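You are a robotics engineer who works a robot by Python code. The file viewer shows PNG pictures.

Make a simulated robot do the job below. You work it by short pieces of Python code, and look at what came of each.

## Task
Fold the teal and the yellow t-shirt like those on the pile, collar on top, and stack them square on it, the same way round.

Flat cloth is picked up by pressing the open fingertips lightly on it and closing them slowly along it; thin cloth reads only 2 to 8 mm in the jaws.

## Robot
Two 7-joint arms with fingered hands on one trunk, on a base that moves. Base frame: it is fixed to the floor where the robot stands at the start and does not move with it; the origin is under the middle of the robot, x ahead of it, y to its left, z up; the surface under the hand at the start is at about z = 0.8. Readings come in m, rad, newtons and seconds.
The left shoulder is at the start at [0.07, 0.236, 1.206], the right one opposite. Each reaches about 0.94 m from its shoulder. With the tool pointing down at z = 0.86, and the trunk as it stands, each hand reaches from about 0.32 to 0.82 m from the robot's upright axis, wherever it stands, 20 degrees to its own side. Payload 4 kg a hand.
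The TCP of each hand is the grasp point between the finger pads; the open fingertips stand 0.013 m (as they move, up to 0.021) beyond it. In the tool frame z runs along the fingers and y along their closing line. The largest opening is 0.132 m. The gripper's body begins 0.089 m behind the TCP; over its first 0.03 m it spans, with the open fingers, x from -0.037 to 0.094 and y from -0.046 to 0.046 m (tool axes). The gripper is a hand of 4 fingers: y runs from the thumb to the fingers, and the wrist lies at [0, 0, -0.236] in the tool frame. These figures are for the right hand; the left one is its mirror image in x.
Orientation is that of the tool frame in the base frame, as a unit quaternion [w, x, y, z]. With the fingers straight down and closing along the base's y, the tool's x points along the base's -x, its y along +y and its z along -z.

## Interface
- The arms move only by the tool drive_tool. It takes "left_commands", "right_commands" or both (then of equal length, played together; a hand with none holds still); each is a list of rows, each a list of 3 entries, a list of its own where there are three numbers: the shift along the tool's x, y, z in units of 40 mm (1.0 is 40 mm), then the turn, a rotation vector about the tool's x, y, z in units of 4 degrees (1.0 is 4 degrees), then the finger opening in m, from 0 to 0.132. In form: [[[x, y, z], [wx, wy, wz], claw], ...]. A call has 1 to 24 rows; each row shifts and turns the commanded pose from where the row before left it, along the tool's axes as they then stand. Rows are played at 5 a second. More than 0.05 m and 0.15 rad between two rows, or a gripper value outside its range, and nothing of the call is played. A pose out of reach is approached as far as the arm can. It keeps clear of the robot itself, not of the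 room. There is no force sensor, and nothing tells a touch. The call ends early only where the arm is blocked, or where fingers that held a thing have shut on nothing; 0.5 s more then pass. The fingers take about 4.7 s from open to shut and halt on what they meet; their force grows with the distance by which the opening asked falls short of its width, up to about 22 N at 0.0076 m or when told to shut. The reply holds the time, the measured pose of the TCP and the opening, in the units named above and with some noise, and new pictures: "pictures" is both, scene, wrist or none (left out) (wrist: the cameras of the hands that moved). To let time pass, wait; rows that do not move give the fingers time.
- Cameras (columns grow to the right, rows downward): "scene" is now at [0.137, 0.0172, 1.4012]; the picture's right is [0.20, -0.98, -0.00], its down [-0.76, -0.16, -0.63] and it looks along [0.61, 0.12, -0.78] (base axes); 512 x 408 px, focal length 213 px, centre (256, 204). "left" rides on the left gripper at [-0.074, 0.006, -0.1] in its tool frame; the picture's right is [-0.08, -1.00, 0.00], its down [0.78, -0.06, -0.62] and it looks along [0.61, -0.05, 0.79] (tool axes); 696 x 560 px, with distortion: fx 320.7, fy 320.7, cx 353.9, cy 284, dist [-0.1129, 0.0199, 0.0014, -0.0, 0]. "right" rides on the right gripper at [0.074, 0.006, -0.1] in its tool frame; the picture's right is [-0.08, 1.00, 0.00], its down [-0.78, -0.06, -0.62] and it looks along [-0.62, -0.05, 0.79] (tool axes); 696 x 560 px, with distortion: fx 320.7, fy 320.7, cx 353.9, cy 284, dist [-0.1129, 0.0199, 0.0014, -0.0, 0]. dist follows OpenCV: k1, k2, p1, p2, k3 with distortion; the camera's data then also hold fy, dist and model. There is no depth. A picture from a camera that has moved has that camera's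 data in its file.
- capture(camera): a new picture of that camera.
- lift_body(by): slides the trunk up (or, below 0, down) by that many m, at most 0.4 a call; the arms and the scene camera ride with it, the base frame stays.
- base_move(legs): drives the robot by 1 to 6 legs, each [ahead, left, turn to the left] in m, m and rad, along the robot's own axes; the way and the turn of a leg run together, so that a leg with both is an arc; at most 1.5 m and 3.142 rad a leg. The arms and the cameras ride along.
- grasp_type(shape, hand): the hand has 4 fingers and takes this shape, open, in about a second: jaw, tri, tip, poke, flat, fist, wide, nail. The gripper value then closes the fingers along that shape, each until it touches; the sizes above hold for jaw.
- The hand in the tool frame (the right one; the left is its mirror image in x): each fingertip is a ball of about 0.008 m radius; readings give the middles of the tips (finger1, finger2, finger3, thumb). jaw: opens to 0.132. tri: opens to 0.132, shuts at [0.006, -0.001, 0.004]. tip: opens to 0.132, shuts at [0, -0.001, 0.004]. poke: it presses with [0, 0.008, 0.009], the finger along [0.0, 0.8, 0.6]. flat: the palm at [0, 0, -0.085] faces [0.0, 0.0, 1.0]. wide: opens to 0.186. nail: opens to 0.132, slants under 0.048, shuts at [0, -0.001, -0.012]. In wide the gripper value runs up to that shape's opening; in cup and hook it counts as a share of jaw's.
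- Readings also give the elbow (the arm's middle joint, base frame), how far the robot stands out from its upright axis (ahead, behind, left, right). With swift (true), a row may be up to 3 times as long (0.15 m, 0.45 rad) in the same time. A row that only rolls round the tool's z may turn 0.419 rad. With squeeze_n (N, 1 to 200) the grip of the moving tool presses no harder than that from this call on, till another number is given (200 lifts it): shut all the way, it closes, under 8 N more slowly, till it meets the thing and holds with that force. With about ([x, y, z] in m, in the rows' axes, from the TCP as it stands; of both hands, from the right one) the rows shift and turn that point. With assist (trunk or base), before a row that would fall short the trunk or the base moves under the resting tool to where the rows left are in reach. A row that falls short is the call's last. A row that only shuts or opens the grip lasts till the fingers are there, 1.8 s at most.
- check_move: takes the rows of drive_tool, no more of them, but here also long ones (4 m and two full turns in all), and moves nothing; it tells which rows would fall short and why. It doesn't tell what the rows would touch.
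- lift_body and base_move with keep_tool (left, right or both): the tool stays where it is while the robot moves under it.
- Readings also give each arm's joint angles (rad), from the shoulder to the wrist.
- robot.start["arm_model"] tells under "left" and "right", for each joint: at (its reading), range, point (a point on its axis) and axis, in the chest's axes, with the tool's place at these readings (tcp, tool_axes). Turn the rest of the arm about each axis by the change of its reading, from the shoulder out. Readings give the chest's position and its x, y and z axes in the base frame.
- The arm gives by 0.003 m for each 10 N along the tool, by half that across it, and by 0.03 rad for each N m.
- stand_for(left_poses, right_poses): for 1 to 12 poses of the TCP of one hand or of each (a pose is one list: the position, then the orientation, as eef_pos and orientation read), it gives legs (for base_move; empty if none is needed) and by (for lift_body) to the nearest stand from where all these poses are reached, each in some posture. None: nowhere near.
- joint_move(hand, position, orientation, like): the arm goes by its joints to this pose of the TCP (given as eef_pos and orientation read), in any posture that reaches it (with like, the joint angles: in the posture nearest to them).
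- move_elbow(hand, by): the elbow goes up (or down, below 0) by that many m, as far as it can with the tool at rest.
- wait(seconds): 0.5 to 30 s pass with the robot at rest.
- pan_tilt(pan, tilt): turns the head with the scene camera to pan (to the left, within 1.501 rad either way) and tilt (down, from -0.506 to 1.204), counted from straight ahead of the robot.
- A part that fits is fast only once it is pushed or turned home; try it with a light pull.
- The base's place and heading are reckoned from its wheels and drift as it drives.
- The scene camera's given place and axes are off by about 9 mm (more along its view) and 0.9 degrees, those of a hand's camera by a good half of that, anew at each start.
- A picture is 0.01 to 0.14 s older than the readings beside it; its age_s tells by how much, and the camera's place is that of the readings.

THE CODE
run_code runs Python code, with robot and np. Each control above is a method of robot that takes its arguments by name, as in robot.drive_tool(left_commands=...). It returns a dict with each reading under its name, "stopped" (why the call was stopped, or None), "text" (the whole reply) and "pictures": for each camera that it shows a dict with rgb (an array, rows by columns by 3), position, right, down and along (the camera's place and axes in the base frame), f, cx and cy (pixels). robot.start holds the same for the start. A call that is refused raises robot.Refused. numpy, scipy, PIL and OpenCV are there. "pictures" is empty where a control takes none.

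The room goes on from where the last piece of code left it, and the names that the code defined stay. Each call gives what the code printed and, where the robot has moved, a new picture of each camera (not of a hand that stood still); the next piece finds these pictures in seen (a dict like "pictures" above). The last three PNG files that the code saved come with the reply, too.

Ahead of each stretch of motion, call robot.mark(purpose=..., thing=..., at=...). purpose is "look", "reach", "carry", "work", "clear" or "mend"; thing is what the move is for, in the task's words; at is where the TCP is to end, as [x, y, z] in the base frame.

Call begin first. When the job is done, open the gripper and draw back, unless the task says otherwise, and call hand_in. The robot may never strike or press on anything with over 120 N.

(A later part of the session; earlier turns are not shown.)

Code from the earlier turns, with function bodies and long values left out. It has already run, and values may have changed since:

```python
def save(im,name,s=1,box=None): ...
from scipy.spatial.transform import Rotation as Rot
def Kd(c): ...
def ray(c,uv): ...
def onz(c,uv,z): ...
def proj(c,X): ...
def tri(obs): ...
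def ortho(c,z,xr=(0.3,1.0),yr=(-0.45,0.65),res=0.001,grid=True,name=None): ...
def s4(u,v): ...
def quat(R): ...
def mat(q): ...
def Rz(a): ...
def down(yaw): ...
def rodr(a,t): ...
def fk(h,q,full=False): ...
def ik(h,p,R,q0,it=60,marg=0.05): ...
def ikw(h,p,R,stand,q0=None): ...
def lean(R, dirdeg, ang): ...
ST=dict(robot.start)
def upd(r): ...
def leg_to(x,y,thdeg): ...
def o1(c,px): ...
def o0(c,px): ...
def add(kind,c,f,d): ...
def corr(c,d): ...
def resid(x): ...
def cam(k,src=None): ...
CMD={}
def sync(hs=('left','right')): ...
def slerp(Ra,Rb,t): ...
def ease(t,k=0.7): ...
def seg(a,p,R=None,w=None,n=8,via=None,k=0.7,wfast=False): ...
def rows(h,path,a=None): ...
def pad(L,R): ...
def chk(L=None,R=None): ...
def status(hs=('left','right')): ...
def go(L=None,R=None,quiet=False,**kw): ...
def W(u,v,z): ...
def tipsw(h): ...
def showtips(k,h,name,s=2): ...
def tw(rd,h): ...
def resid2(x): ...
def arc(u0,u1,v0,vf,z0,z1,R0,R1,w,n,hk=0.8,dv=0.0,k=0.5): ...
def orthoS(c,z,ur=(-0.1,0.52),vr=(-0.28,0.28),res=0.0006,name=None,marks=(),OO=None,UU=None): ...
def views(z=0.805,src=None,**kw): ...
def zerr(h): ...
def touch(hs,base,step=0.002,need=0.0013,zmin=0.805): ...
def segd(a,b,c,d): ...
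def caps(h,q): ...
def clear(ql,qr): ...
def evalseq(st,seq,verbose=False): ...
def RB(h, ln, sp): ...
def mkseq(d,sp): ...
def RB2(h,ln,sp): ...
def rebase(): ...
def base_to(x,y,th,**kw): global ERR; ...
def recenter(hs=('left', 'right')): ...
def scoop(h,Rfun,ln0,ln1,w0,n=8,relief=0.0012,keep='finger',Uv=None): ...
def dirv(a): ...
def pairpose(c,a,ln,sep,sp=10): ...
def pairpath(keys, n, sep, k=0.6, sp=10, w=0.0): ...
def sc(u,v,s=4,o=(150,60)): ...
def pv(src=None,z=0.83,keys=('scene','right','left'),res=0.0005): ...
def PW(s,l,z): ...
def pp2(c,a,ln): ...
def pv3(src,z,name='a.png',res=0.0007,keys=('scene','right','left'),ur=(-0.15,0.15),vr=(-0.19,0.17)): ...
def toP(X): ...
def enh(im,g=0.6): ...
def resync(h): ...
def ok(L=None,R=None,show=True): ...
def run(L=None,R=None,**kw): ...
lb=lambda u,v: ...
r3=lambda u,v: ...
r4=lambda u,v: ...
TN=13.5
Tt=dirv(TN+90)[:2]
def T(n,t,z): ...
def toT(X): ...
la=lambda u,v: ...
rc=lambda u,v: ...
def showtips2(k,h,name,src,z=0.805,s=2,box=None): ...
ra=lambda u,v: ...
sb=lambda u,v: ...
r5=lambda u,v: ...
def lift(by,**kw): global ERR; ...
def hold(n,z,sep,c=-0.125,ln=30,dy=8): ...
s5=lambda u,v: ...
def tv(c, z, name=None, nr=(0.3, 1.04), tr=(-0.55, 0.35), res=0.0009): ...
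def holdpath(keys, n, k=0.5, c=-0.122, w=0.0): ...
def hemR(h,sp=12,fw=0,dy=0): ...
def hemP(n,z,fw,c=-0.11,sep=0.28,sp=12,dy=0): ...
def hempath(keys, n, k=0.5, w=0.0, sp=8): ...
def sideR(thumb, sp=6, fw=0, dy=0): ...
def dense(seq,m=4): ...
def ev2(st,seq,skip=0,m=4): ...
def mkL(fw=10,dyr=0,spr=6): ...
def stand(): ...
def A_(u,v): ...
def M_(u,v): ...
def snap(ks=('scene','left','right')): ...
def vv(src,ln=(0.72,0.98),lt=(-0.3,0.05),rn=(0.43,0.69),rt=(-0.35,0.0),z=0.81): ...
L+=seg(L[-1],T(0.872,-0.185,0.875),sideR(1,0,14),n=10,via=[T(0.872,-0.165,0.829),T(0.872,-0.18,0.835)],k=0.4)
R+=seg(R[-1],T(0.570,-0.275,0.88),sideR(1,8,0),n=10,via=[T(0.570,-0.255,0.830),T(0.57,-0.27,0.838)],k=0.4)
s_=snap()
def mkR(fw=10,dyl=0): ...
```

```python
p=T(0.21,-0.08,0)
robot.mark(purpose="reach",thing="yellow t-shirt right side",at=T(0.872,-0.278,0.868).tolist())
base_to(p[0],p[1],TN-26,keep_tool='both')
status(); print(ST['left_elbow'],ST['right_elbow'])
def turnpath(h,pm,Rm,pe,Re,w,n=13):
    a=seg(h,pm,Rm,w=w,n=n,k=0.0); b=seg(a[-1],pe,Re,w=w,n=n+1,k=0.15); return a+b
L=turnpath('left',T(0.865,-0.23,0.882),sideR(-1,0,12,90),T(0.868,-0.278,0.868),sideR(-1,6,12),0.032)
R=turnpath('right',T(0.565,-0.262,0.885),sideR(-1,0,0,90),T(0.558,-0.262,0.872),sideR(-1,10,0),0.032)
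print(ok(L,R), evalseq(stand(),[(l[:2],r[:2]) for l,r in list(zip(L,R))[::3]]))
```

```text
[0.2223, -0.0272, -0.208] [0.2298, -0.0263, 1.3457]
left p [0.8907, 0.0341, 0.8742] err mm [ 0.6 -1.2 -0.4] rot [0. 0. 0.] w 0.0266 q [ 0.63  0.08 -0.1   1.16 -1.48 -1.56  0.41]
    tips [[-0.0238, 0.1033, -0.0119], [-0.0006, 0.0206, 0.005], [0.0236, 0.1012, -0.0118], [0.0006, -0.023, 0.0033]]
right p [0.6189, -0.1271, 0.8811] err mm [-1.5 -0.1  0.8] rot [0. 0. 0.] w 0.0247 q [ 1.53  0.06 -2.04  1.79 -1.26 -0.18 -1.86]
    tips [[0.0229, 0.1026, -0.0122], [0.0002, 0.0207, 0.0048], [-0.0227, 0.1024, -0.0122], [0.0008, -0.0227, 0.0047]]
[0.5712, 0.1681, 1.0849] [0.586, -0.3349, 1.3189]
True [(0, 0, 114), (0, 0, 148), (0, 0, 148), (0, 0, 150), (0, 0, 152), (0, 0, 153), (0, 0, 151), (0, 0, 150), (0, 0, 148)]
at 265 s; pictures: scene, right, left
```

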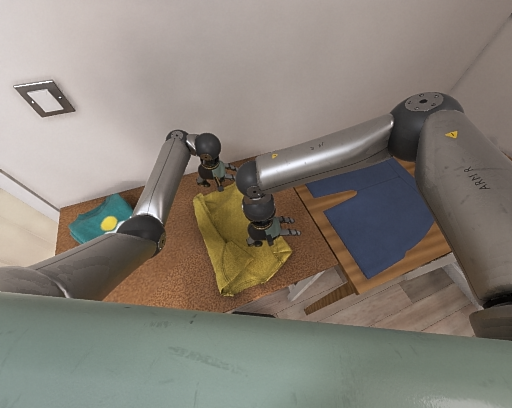

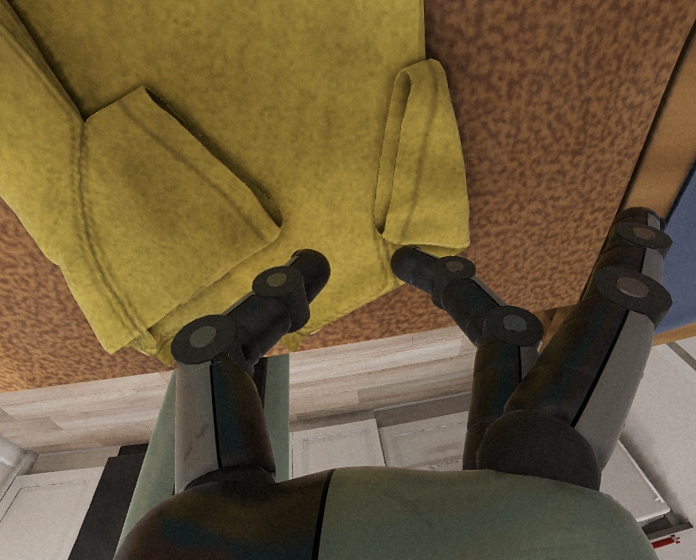

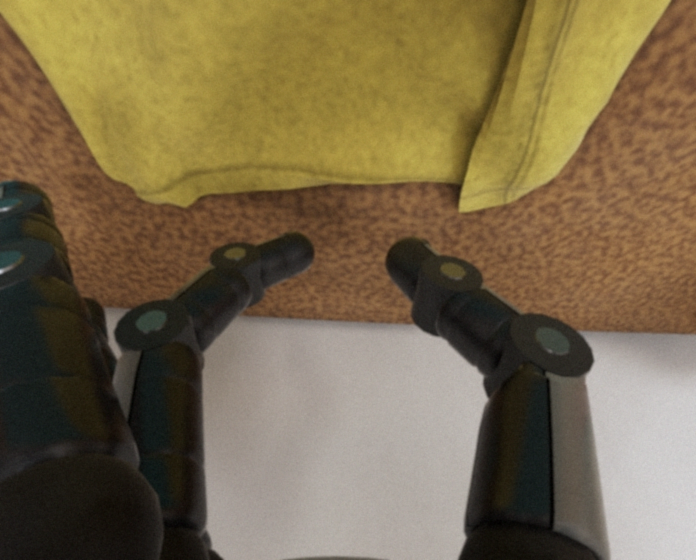

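```python
r=upd(robot.move_elbow(hand='left',by=0.24)); print(ST['left_elbow'],np.round(ST['left_joint angles'],2))
L=turnpath('left',T(0.865,-0.23,0.882),sideR(-1,0,12,90),T(0.868,-0.278,0.868),sideR(-1,6,12),0.032)
R=turnpath('right',T(0.565,-0.262,0.885),sideR(-1,0,0,90),T(0.558,-0.262,0.872),sideR(-1,10,0),0.032)
print(evalseq(stand(),[(l[:2],r[:2]) for l,r in list(zip(L,R))[::3]]))
run(L,R); print(ST['left_elbow'])
s_=snap(); vv(s_,lt=(-0.40,-0.05),rt=(-0.45,-0.08))
```

```text
[0.5721, 0.1679, 1.0851] [ 0.63  0.08 -0.1   1.16 -1.48 -1.56  0.41]
[(0, 0, 114), (0, 0, 147), (0, 0, 148), (0, 0, 149), (0, 0, 152), (0, 0, 153), (0, 0, 151), (0, 0, 150), (0, 0, 148)]
left p [0.9099, -0.0717, 0.8682] err mm [ 1.  -4.   0.2] rot [ 0.  -0.2 -0.1] w 0.0308 q [ 1.02 -0.01 -0.71  0.6  -1.23 -1.19 -2.6 ]
    tips [[-0.0238, 0.1033, -0.0119], [0.0003, 0.0233, 0.0052], [0.0236, 0.1012, -0.0118], [0.0002, -0.0254, 0.0043]]
right p [0.6019, -0.1259, 0.8723] err mm [-1.8 -1.4  0.3] rot [-0.1  0.1 -0.4] w 0.0289 q [ 1.25  0.41 -1.72  1.87 -1.24 -0.27  0.96]
    tips [[0.0229, 0.1026, -0.0122], [-0.0001, 0.0225, 0.0056], [-0.0227, 0.1024, -0.0122], [-0.0004, -0.0253, 0.0039]]
[0.6379, 0.1012, 1.186]
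at 273 s; pictures: scene, right, left, b.png, a.png
```

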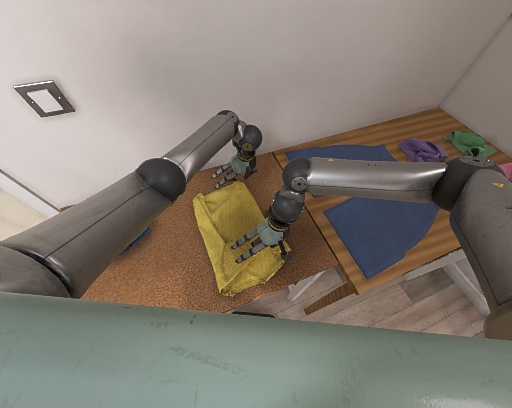

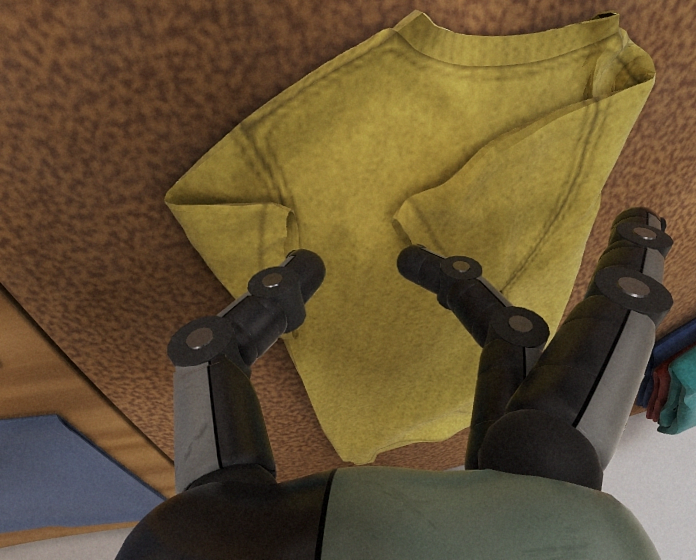

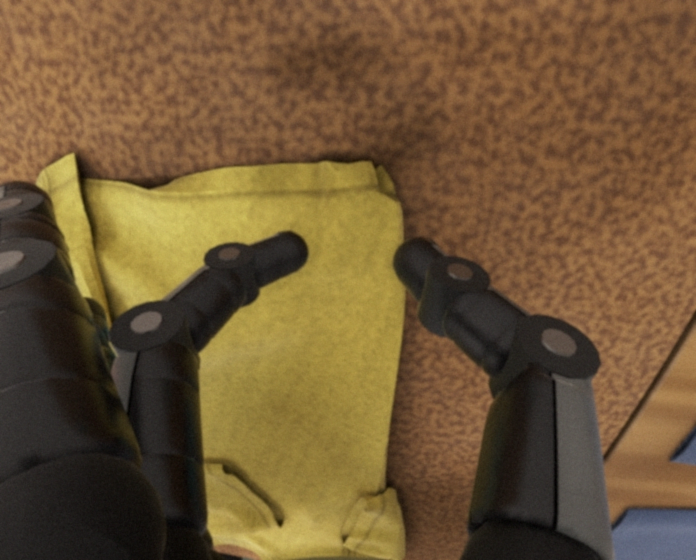

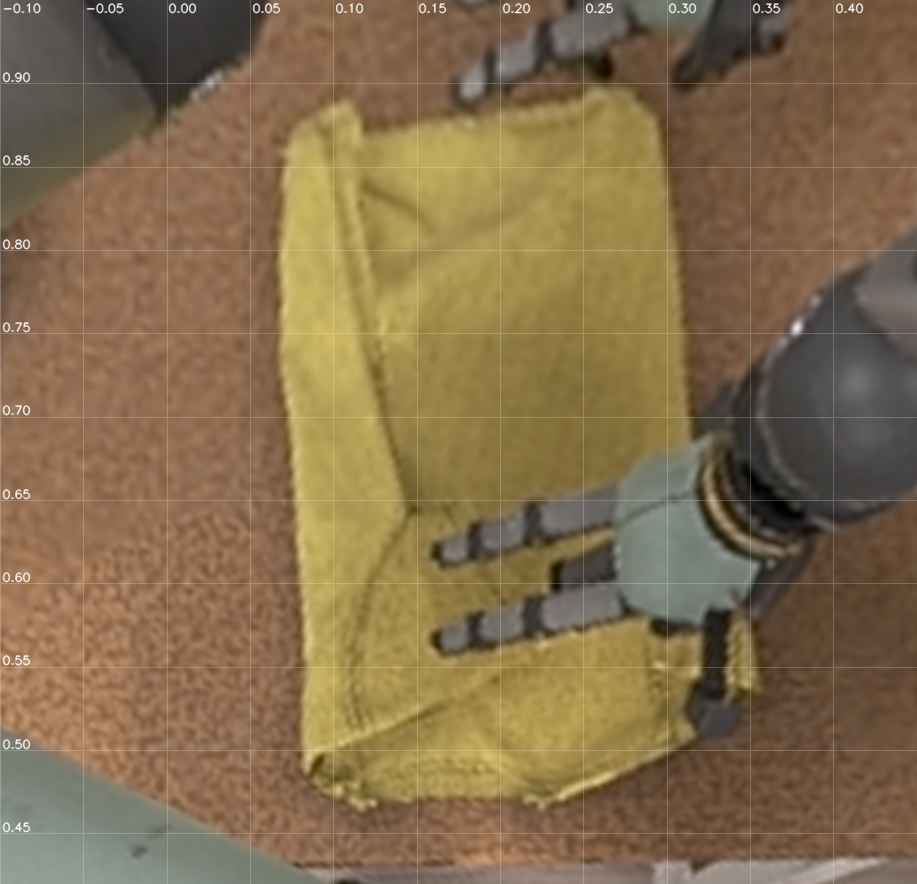

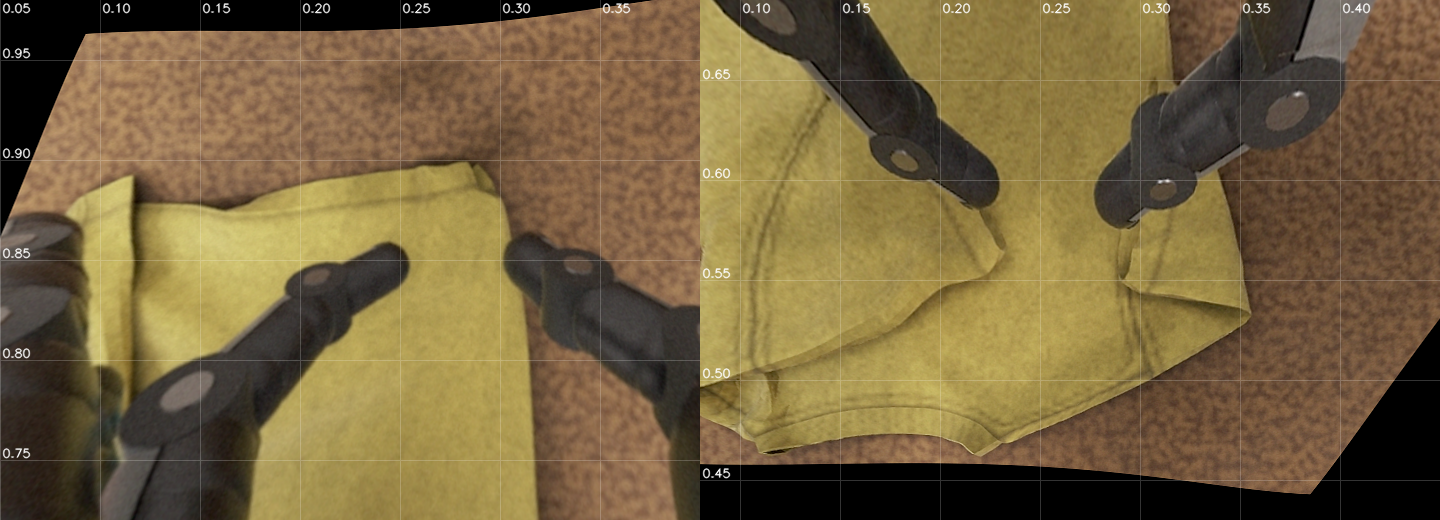

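```python
robot.mark(purpose="work",thing="yellow t-shirt right sleeve",at=T(0.578,-0.378,0.824).tolist())
recenter()
a=seg('right',T(0.558,-0.252,0.8285),sideR(-1,17,0),n=6,k=0.4)
b=seg(a[-1],T(0.578,-0.376,0.8235),sideR(-1,10,0),n=14,via=[T(0.565,-0.31,0.826)],k=0.4)
L=seg('left',T(0.872,-0.281,0.832),sideR(-1,6,12),n=12)
run(L,a+b); print([toT(x).round(4).tolist() for x in tw(ST,'right')])
s_=snap(); vv(s_,lt=(-0.40,-0.05),rt=(-0.48,-0.15))
```

```text
left p [0.9134, -0.0686, 0.8311] err mm [-0.1  1.1 -0.9] rot [ 0.  -0.2 -0.1] w 0.0308 q [ 1.01 -0.02 -0.79  0.52 -1.04 -1.1  -2.73]
    tips [[-0.0238, 0.1033, -0.0119], [0.0003, 0.0233, 0.0052], [0.0236, 0.1012, -0.0118], [0.0002, -0.0254, 0.0043]]
right p [0.6497, -0.2303, 0.8242] err mm [-0.1  0.4  0.7] rot [ 0.1 -0.1 -0. ] w 0.0289 q [ 1.23  0.57 -1.77  1.66 -1.1  -0.18  0.58]
    tips [[0.0229, 0.1026, -0.0122], [-0.0001, 0.0225, 0.0056], [-0.0227, 0.1024, -0.0122], [-0.0004, -0.0253, 0.0039]]
[[0.555, -0.2767, 0.854], [0.5781, -0.3525, 0.8226], [0.6006, -0.2769, 0.8541], [0.5784, -0.3998, 0.816]]
at 278 s; pictures: scene, right, left, b.png, a.png
```

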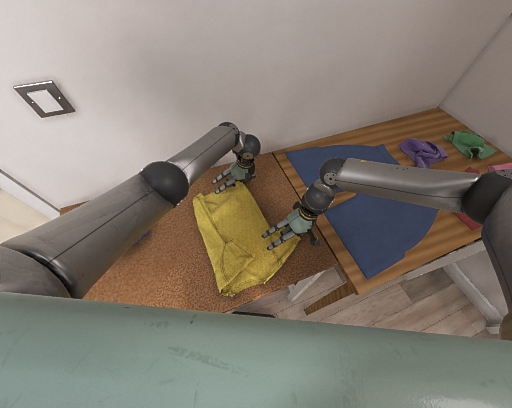

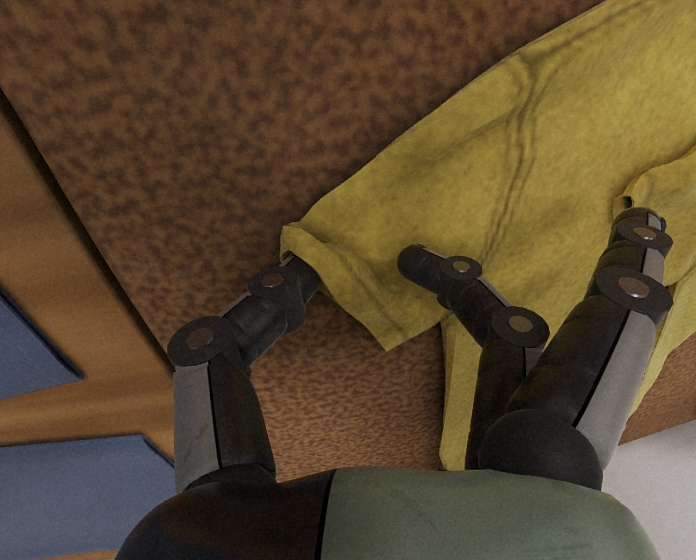

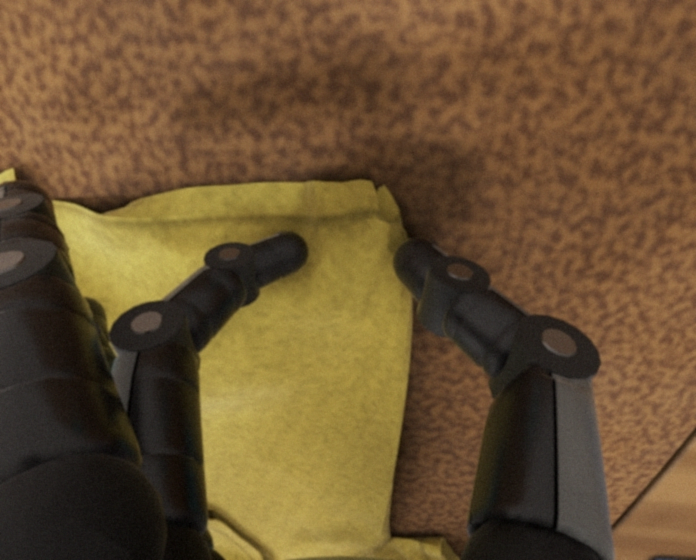

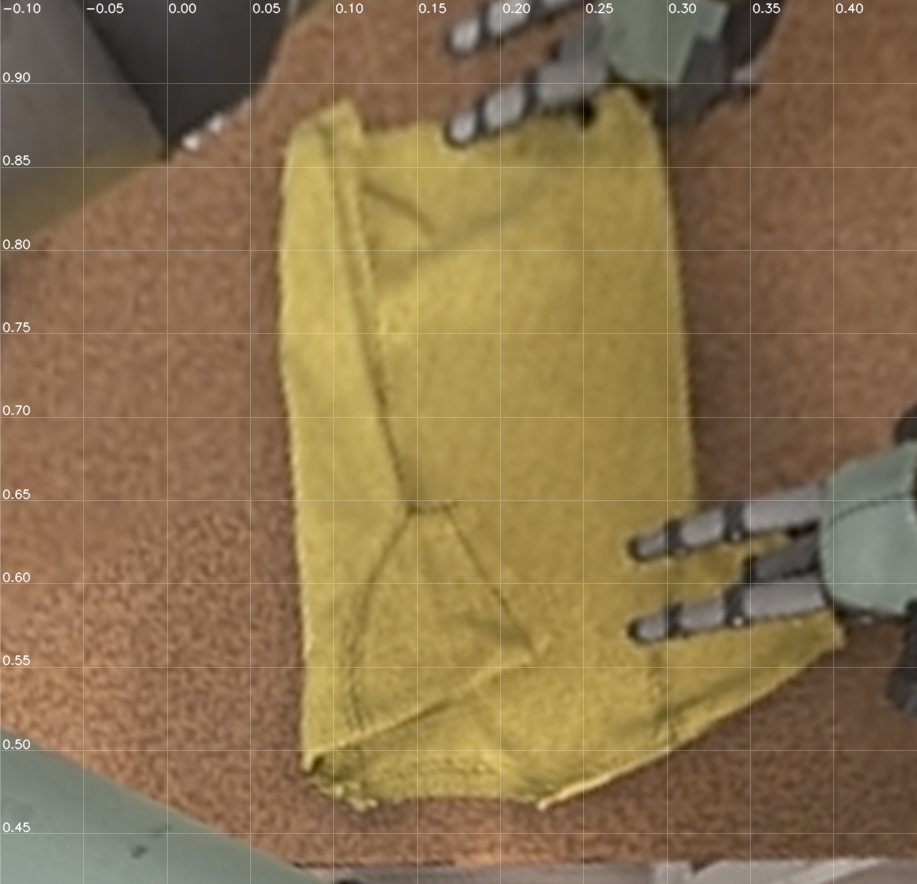

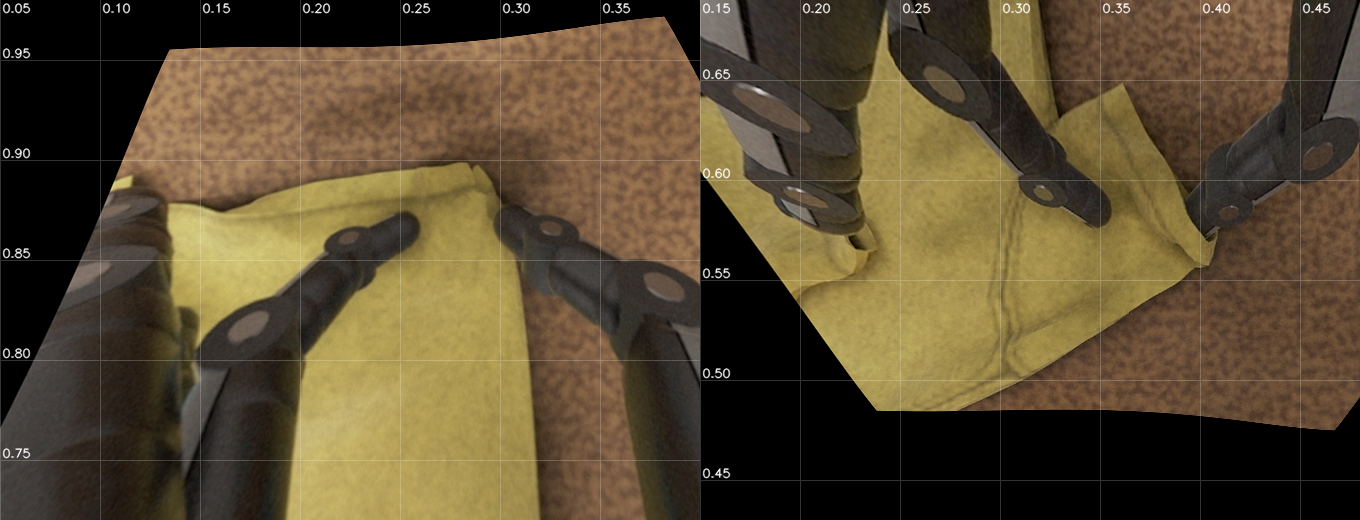

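```python
robot.mark(purpose="reach",thing="yellow t-shirt right side",at=T(0.872,-0.282,0.82).tolist())
L=seg('left',T(0.872,-0.283,0.825),sideR(-1,6,12),n=3); R=seg('right',T(0.579,-0.377,0.820),sideR(-1,6,0),n=3)
run(L,R,quiet=True)
recenter()
touch(('left','right'),{'left':0,'right':0},step=0.002,need=0.0014)
status()
for h in ('left','right'): print(h,[toT(x).round(4).tolist() for x in tw(ST,h)])
```

```text
{'left': (np.float64(0.8224), np.float64(1.5)), 'right': (np.float64(0.8182), np.float64(0.2))}
{'right': (np.float64(0.8162), np.float64(1.3))}
{'right': (np.float64(0.8142), np.float64(1.9))}
left p [0.9129, -0.0708, 0.8239] err mm [-0.2  0.5  1.5] rot [-0.1 -0.3 -0.1] w 0.0308 q [ 1.01 -0.04 -0.81  0.48 -1.   -1.08 -2.77]
    tips [[-0.0238, 0.1033, -0.0119], [0.0003, 0.0233, 0.0052], [0.0236, 0.1012, -0.0118], [-0.0001, -0.0248, 0.0048]]
right p [0.6508, -0.2316, 0.8161] err mm [-0.2 -0.4  1.9] rot [ 0. -0. -0.] w 0.0327 q [ 1.23  0.52 -1.79  1.64 -1.13 -0.24  0.62]
    tips [[0.0229, 0.1026, -0.0122], [-0.0001, 0.0225, 0.0056], [-0.0227, 0.1024, -0.0122], [-0.0002, -0.0251, 0.0033]]
left [[0.8897, -0.1804, 0.8508], [0.8715, -0.2582, 0.8211], [0.8434, -0.1825, 0.8405], [0.8728, -0.3061, 0.8168]]
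right [[0.5559, -0.2763, 0.839], [0.5789, -0.3542, 0.8129], [0.6015, -0.2766, 0.8389], [0.5789, -0.4017, 0.8102]]
at 281 s; pictures: scene, right, left
```

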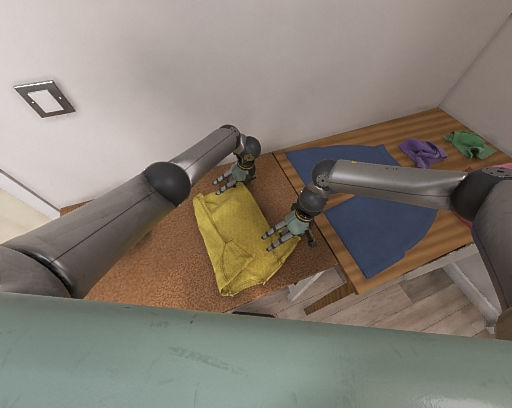

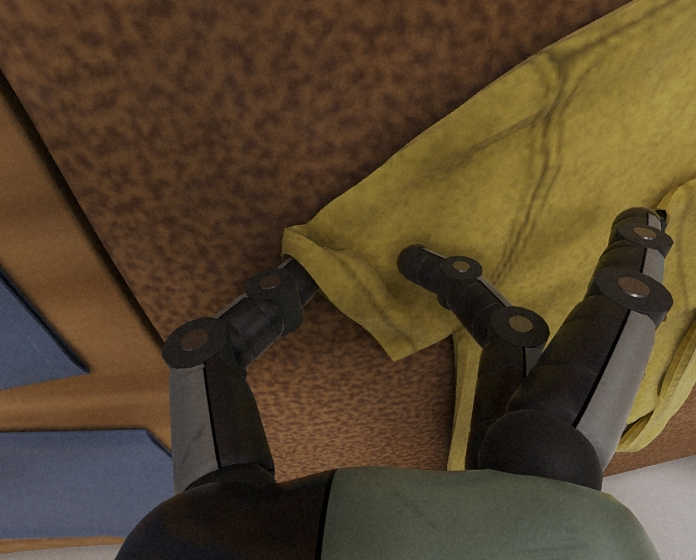

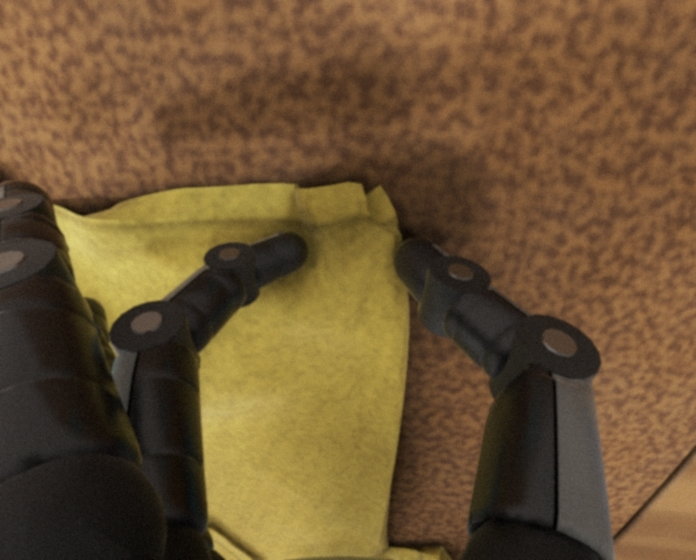

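```python
touch(('left',),{'left':0},step=0.002,need=0.0026)
robot.mark(purpose="work",thing="yellow t-shirt right side",at=T(0.872,-0.27,0.822).tolist())
L=scoop('left',lambda a:sideR(-1,a,12),6,7,0.032,n=8,relief=0.0012,Uv=np.r_[Tt,0])
R=scoop('right',lambda a:sideR(-1,a,0),6,7,0.032,n=8,relief=0.0005,Uv=np.r_[Tt,0])
L+= [L[-1]]*3; R+=[R[-1]]*3
run(L,R); print(toT(CMD['left'][0]),toT(CMD['right'][0]))
```

```text
{'left': (np.float64(0.8204), np.float64(3.0))}
left p [0.9111, -0.0601, 0.8216] err mm [ 1.  -1.1  1.5] rot [0.  0.  0.2] w 0.0076 q [ 1.01 -0.02 -0.81  0.49 -1.02 -1.09 -2.75]
    tips [[-0.0229, 0.0772, 0.0043], [-0.0002, 0.0051, 0.0017], [0.0235, 0.0777, 0.004], [-0.0003, -0.0119, 0.0023]]
right p [0.6481, -0.219, 0.8139] err mm [ 0.1 -0.1  0.7] rot [ 0.2 -0.1 -0. ] w 0.0122 q [ 1.22  0.51 -1.78  1.64 -1.12 -0.24  0.63]
    tips [[0.0224, 0.0883, -0.0001], [-0.0001, 0.005, 0.0007], [-0.0226, 0.0833, 0.0027], [-0.0003, -0.012, 0.0009]]
[ 0.871 -0.27   0.82 ] [ 0.579 -0.364  0.813]
at 284 s; pictures: scene, right, left
```

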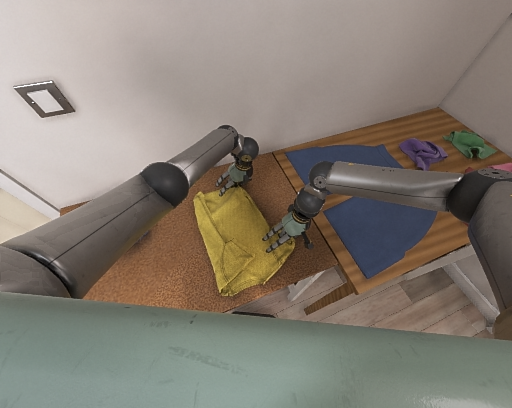

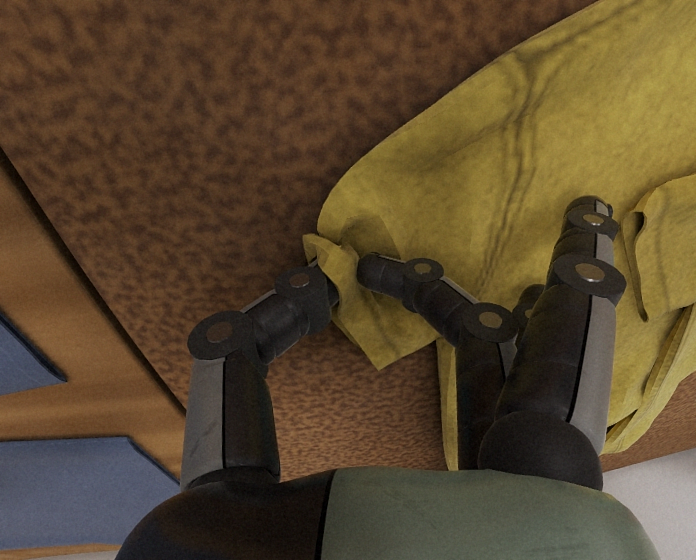

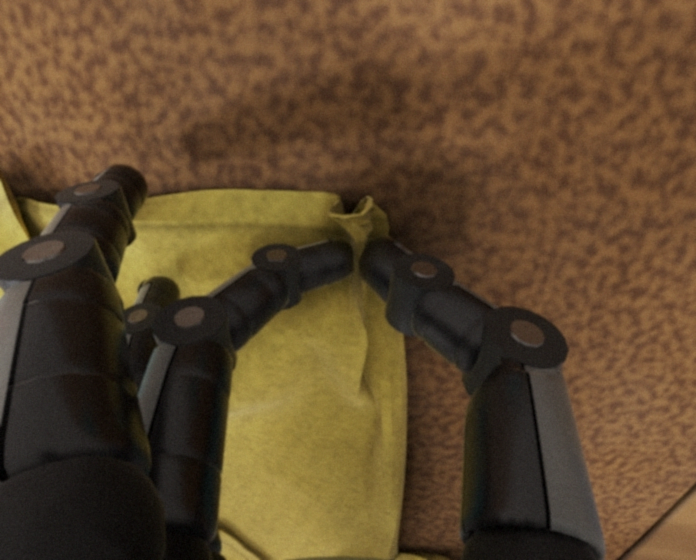

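```python
L=seg('left',T(0.870,-0.226,0.843),sideR(-1,5,12),n=18,via=[T(0.870,-0.270,0.858),T(0.869,-0.245,0.865)],k=0.6)
R=seg('right',T(0.570,-0.165,0.848),sideR(-1,5,0),n=18,via=[T(0.578,-0.345,0.90),T(0.572,-0.215,0.92)],k=0.6)
L2=seg(L[-1],T(0.869,-0.21,0.833),n=5); R2=seg(R[-1],T(0.569,-0.14,0.838),sideR(-1,7,0),n=5)
L3=seg(L2[-1],T(0.866,-0.14,0.87),n=5); R3=seg(R2[-1],T(0.567,-0.08,0.88),sideR(-1,16,0),n=5)
print(evalseq(stand(),[(l[:2],r[:2]) for l,r in list(zip(L+L2+L3,R+R2+R3))[::2]]), ST['left_elbow'])
print(ok(L+L2+L3,R+R2+R3))
```

```text
[(0, 0, 170), (0, 0, 167), (0, 0, 163), (0, 0, 159), (0, 0, 153), (0, 0, 134), (0, 0, 115), (0, 0, 100), (0, 0, 90), (0, 0, 88), (0, 0, 89), (0, 0, 89), (0, 0, 101), (0, 0, 52)] [0.633, 0.0969, 1.18]
True
at 284 s; pictures: scene
```

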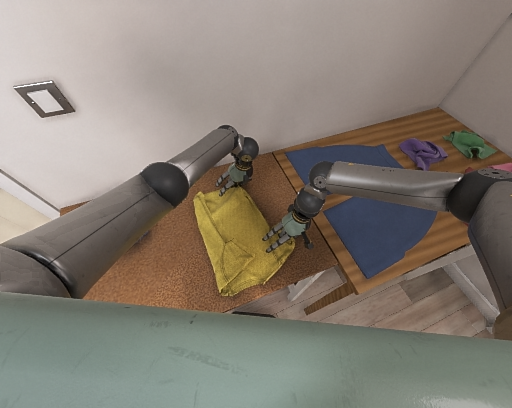

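```python
robot.mark(purpose="work",thing="yellow t-shirt right side",at=T(0.569,-0.15,0.84).tolist())
run(L,R); print(ST['left_elbow'])
s_=snap(); vv(s_,lt=(-0.40,-0.05),rt=(-0.35,-0.02))
```

```text
left p [0.899, -0.0165, 0.843] err mm [0.3 0.2 0. ] rot [ 0.1  0.1 -0. ] w 0.0053 q [ 0.92  0.13 -0.73  0.81 -1.32 -1.14 -2.51]
    tips [[-0.0233, 0.0768, 0.0045], [0.0007, 0.0058, 0.003], [0.0229, 0.0769, 0.0042], [0.0006, -0.0113, 0.0035]]
right p [0.5926, -0.0274, 0.8483] err mm [-0.2 -0.   0.3] rot [ 0.1  0.2 -0. ] w 0.0122 q [ 1.3   0.04 -1.87  1.69 -1.2  -0.27  1.18]
    tips [[0.0224, 0.0883, -0.0001], [-0.0001, 0.005, 0.0007], [-0.0226, 0.0833, 0.0027], [0.0, -0.0127, 0.0018]]
[0.631, 0.1559, 1.1541]
at 290 s; pictures: scene, right, left, b.png, a.png
```

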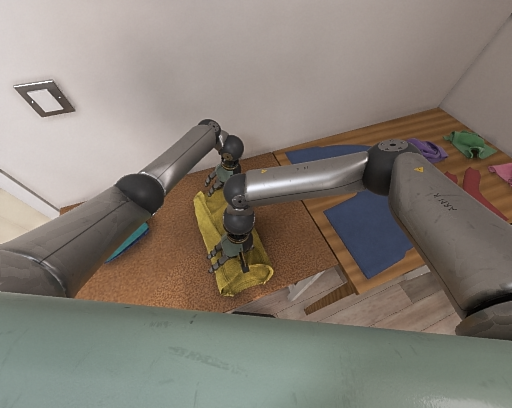

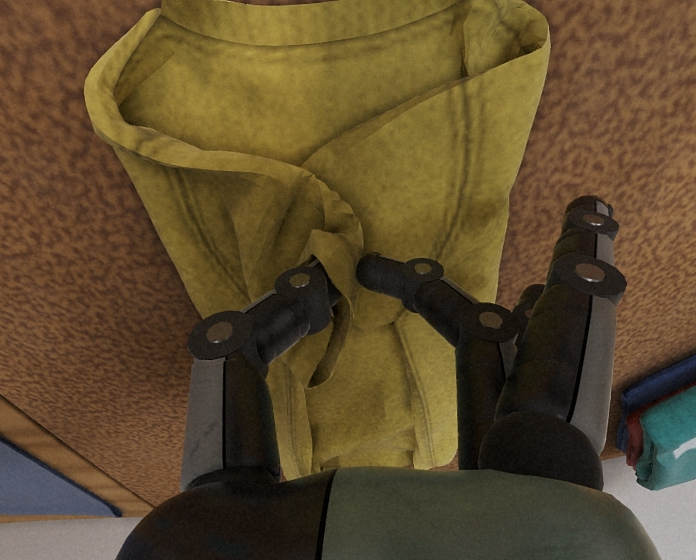

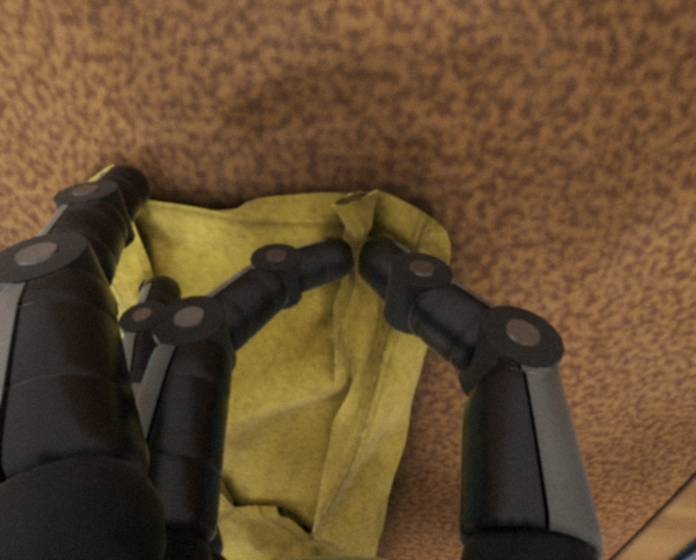

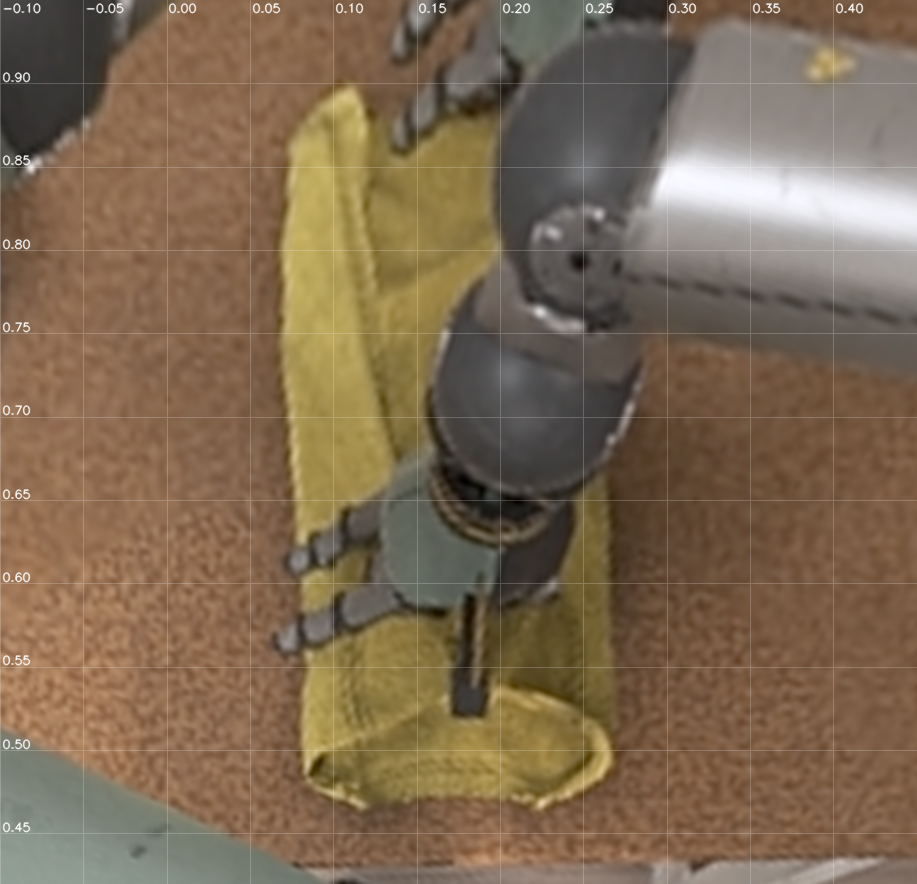

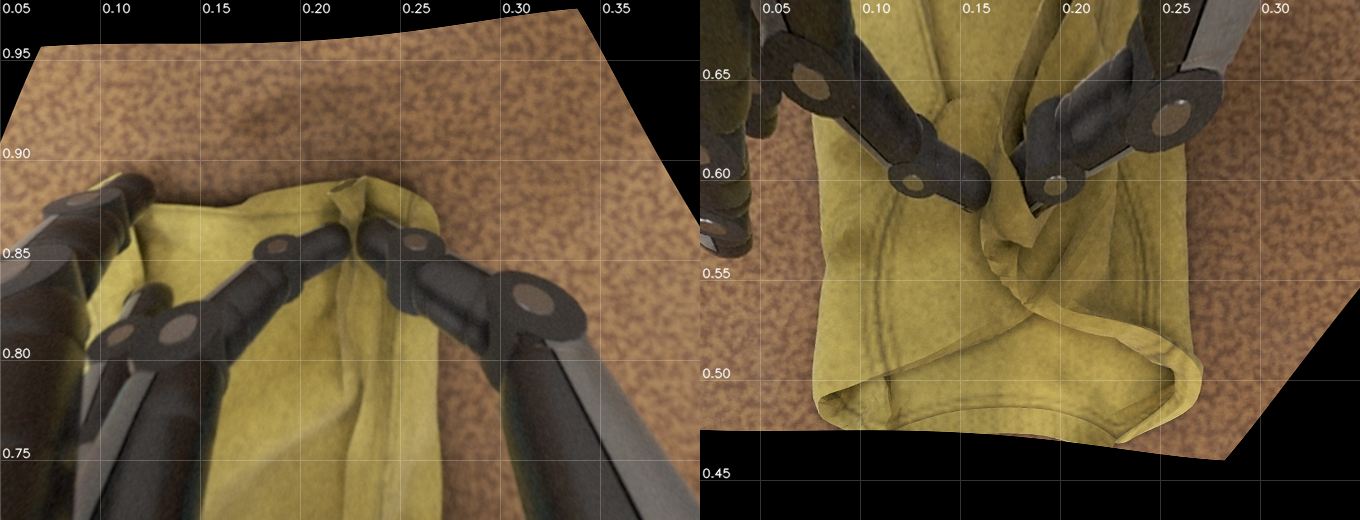

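```python
L=seg('left',T(0.870,-0.184,0.837),sideR(-1,8,12),n=8)
R=seg('right',T(0.569,-0.139,0.839),sideR(-1,7,0),n=8)
run(L,R); print(ST['left_elbow'])
s_=snap(); vv(s_,lt=(-0.35,0.0),rt=(-0.35,-0.02))
```

```text
left p [0.8897, 0.0243, 0.8369] err mm [ 0.8  0.1 -0.1] rot [-0.3  0.1 -0. ] w 0.0053 q [ 0.89  0.2  -0.72  0.87 -1.42 -1.16 -2.44]
    tips [[-0.0233, 0.0768, 0.0045], [0.0007, 0.0058, 0.003], [0.0229, 0.0769, 0.0042], [0.0006, -0.0113, 0.0035]]
right p [0.5856, -0.0029, 0.839] err mm [-0.1 -0.6  0. ] rot [-0.3 -0.2 -0.2] w 0.0118 q [ 1.27 -0.   -1.88  1.65 -1.18 -0.29  1.18]
    tips [[0.0224, 0.0883, -0.0001], [-0.0001, 0.005, 0.0007], [-0.0226, 0.0833, 0.0027], [0.0, -0.0127, 0.0018]]
[0.6269, 0.1779, 1.1458]
at 292 s; pictures: scene, right, left, b.png, a.png
```

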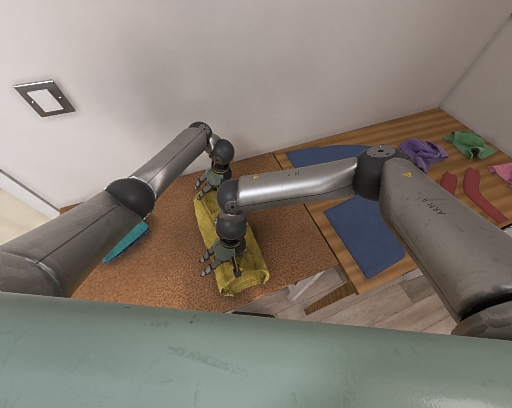

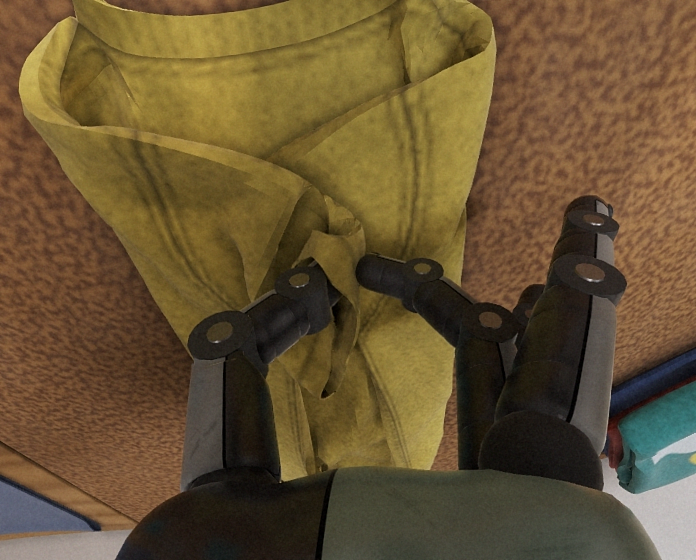

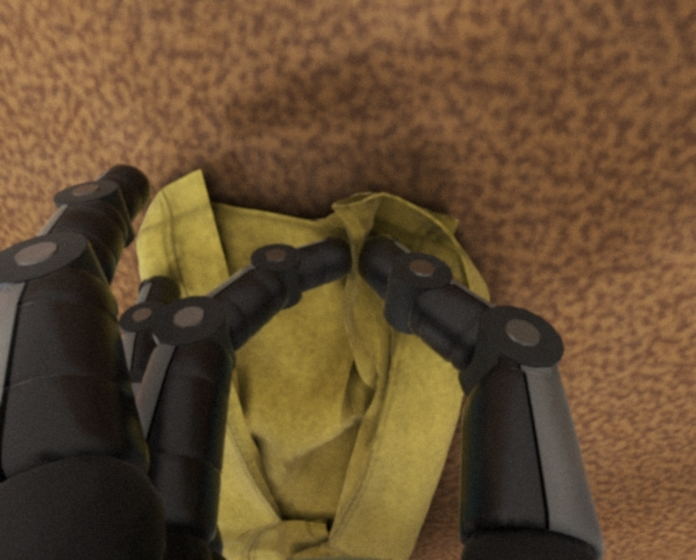

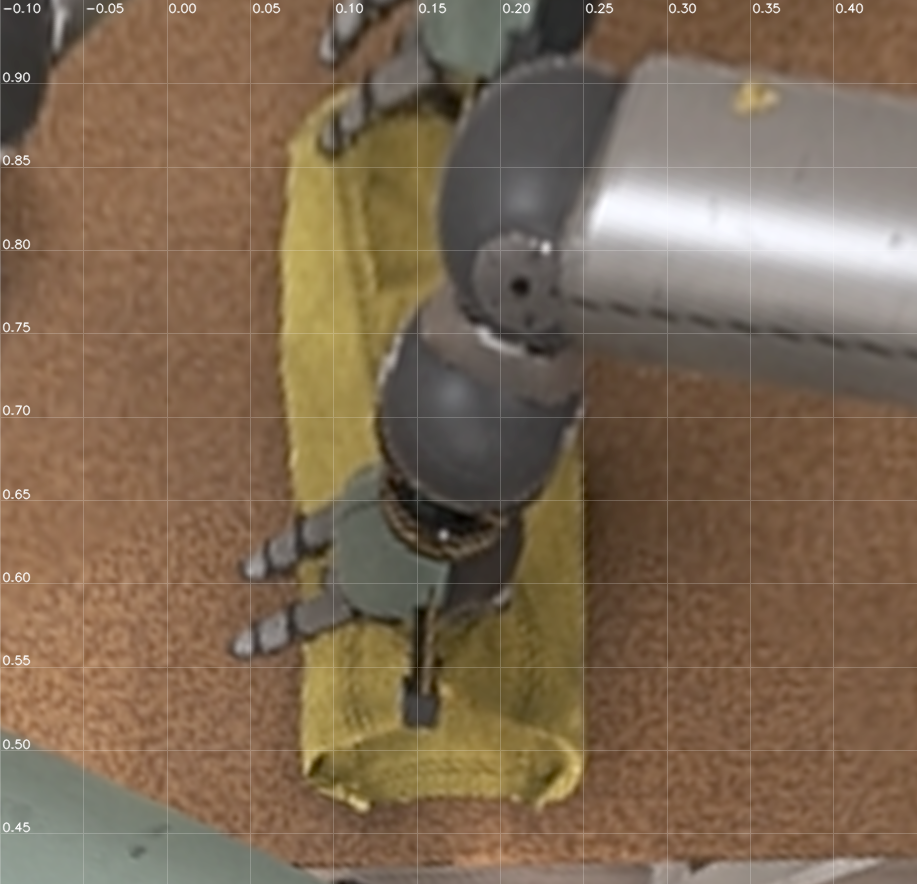

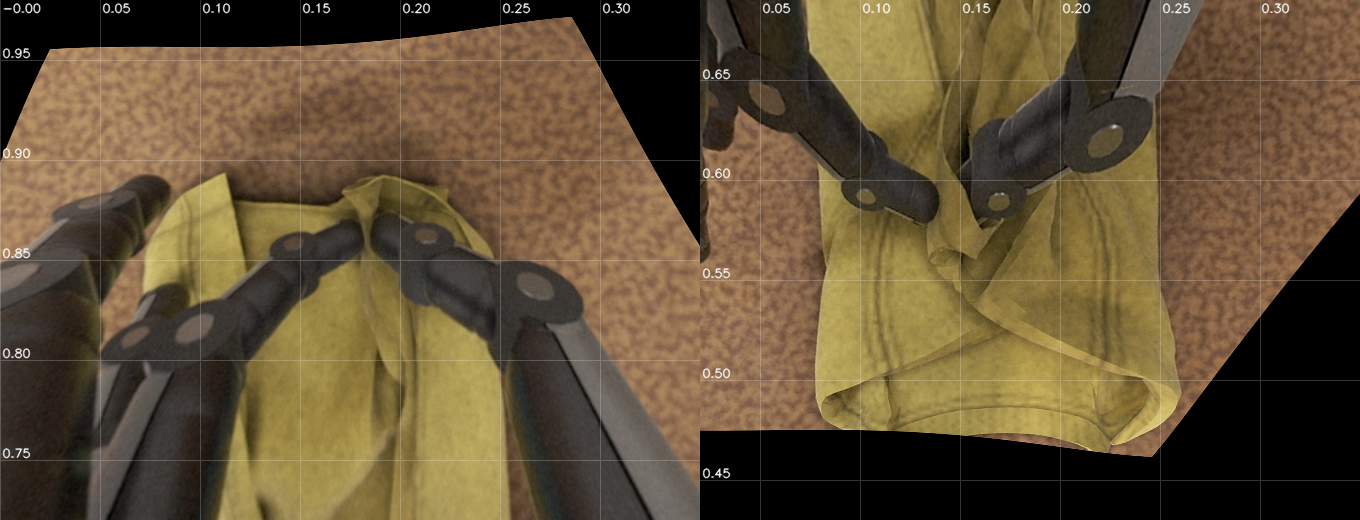

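```python
L=seg('left',T(0.870,-0.171,0.835),sideR(-1,9,12),n=3); R=seg('right',T(0.569,-0.139,0.838),n=3)
run(L,R,quiet=True)
robot.mark(purpose="clear",thing="yellow t-shirt right side",at=T(0.868,-0.12,0.885).tolist())
L=seg('left',T(0.870,-0.166,0.835),sideR(-1,10,12),w=0.026,n=5,wfast=True); R=seg('right',T(0.569,-0.135,0.839),sideR(-1,10,0),w=0.026,n=5,wfast=True)
L+=seg(L[-1],T(0.868,-0.118,0.885),sideR(-1,10,12),n=10,via=[T(0.868,-0.125,0.833),T(0.868,-0.118,0.842)],k=0.4)
R+=seg(R[-1],T(0.565,-0.080,0.89),sideR(-1,18,0),n=10,via=[T(0.567,-0.09,0.838),T(0.565,-0.08,0.846)],k=0.4)
print(evalseq(stand(),[(l[:2],r[:2]) for l,r in list(zip(L,R))[::2]]))
run(L,R); print(ST['left_elbow'])
s_=snap(); vv(s_,lt=(-0.33,0.0),rt=(-0.33,0.0))
```

```text
[(0, 0, 104), (0, 0, 108), (0, 0, 111), (0, 0, 104), (0, 0, 90), (0, 0, 70), (0, 0, 47), (11, 0, 28)]
left p [0.8724, 0.0885, 0.8847] err mm [ 0.8  0.6 -0.3] rot [-0.  -0.1 -0.1] w 0.0262 q [ 0.56 -0.07  0.2   1.25 -1.43 -1.97 -3.02]
    tips [[-0.0232, 0.1017, -0.0102], [-0.0006, 0.0207, 0.0053], [0.0237, 0.1034, -0.012], [-0.0001, -0.0237, 0.0038]]
right p [0.5684, 0.0535, 0.8908] err mm [ 0.3 -0.6  0.8] rot [ 0.1 -0.1 -0. ] w 0.0258 q [ 1.26  0.03 -1.76  1.75 -1.12 -0.24  1.19]
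    tips [[0.0233, 0.1007, -0.0106], [0.0004, 0.021, 0.0047], [-0.0232, 0.1024, -0.0117], [0.0, -0.0229, 0.004]]
[0.5452, 0.1291, 1.069]
at 299 s; pictures: scene, right, left, b.png, a.png
```

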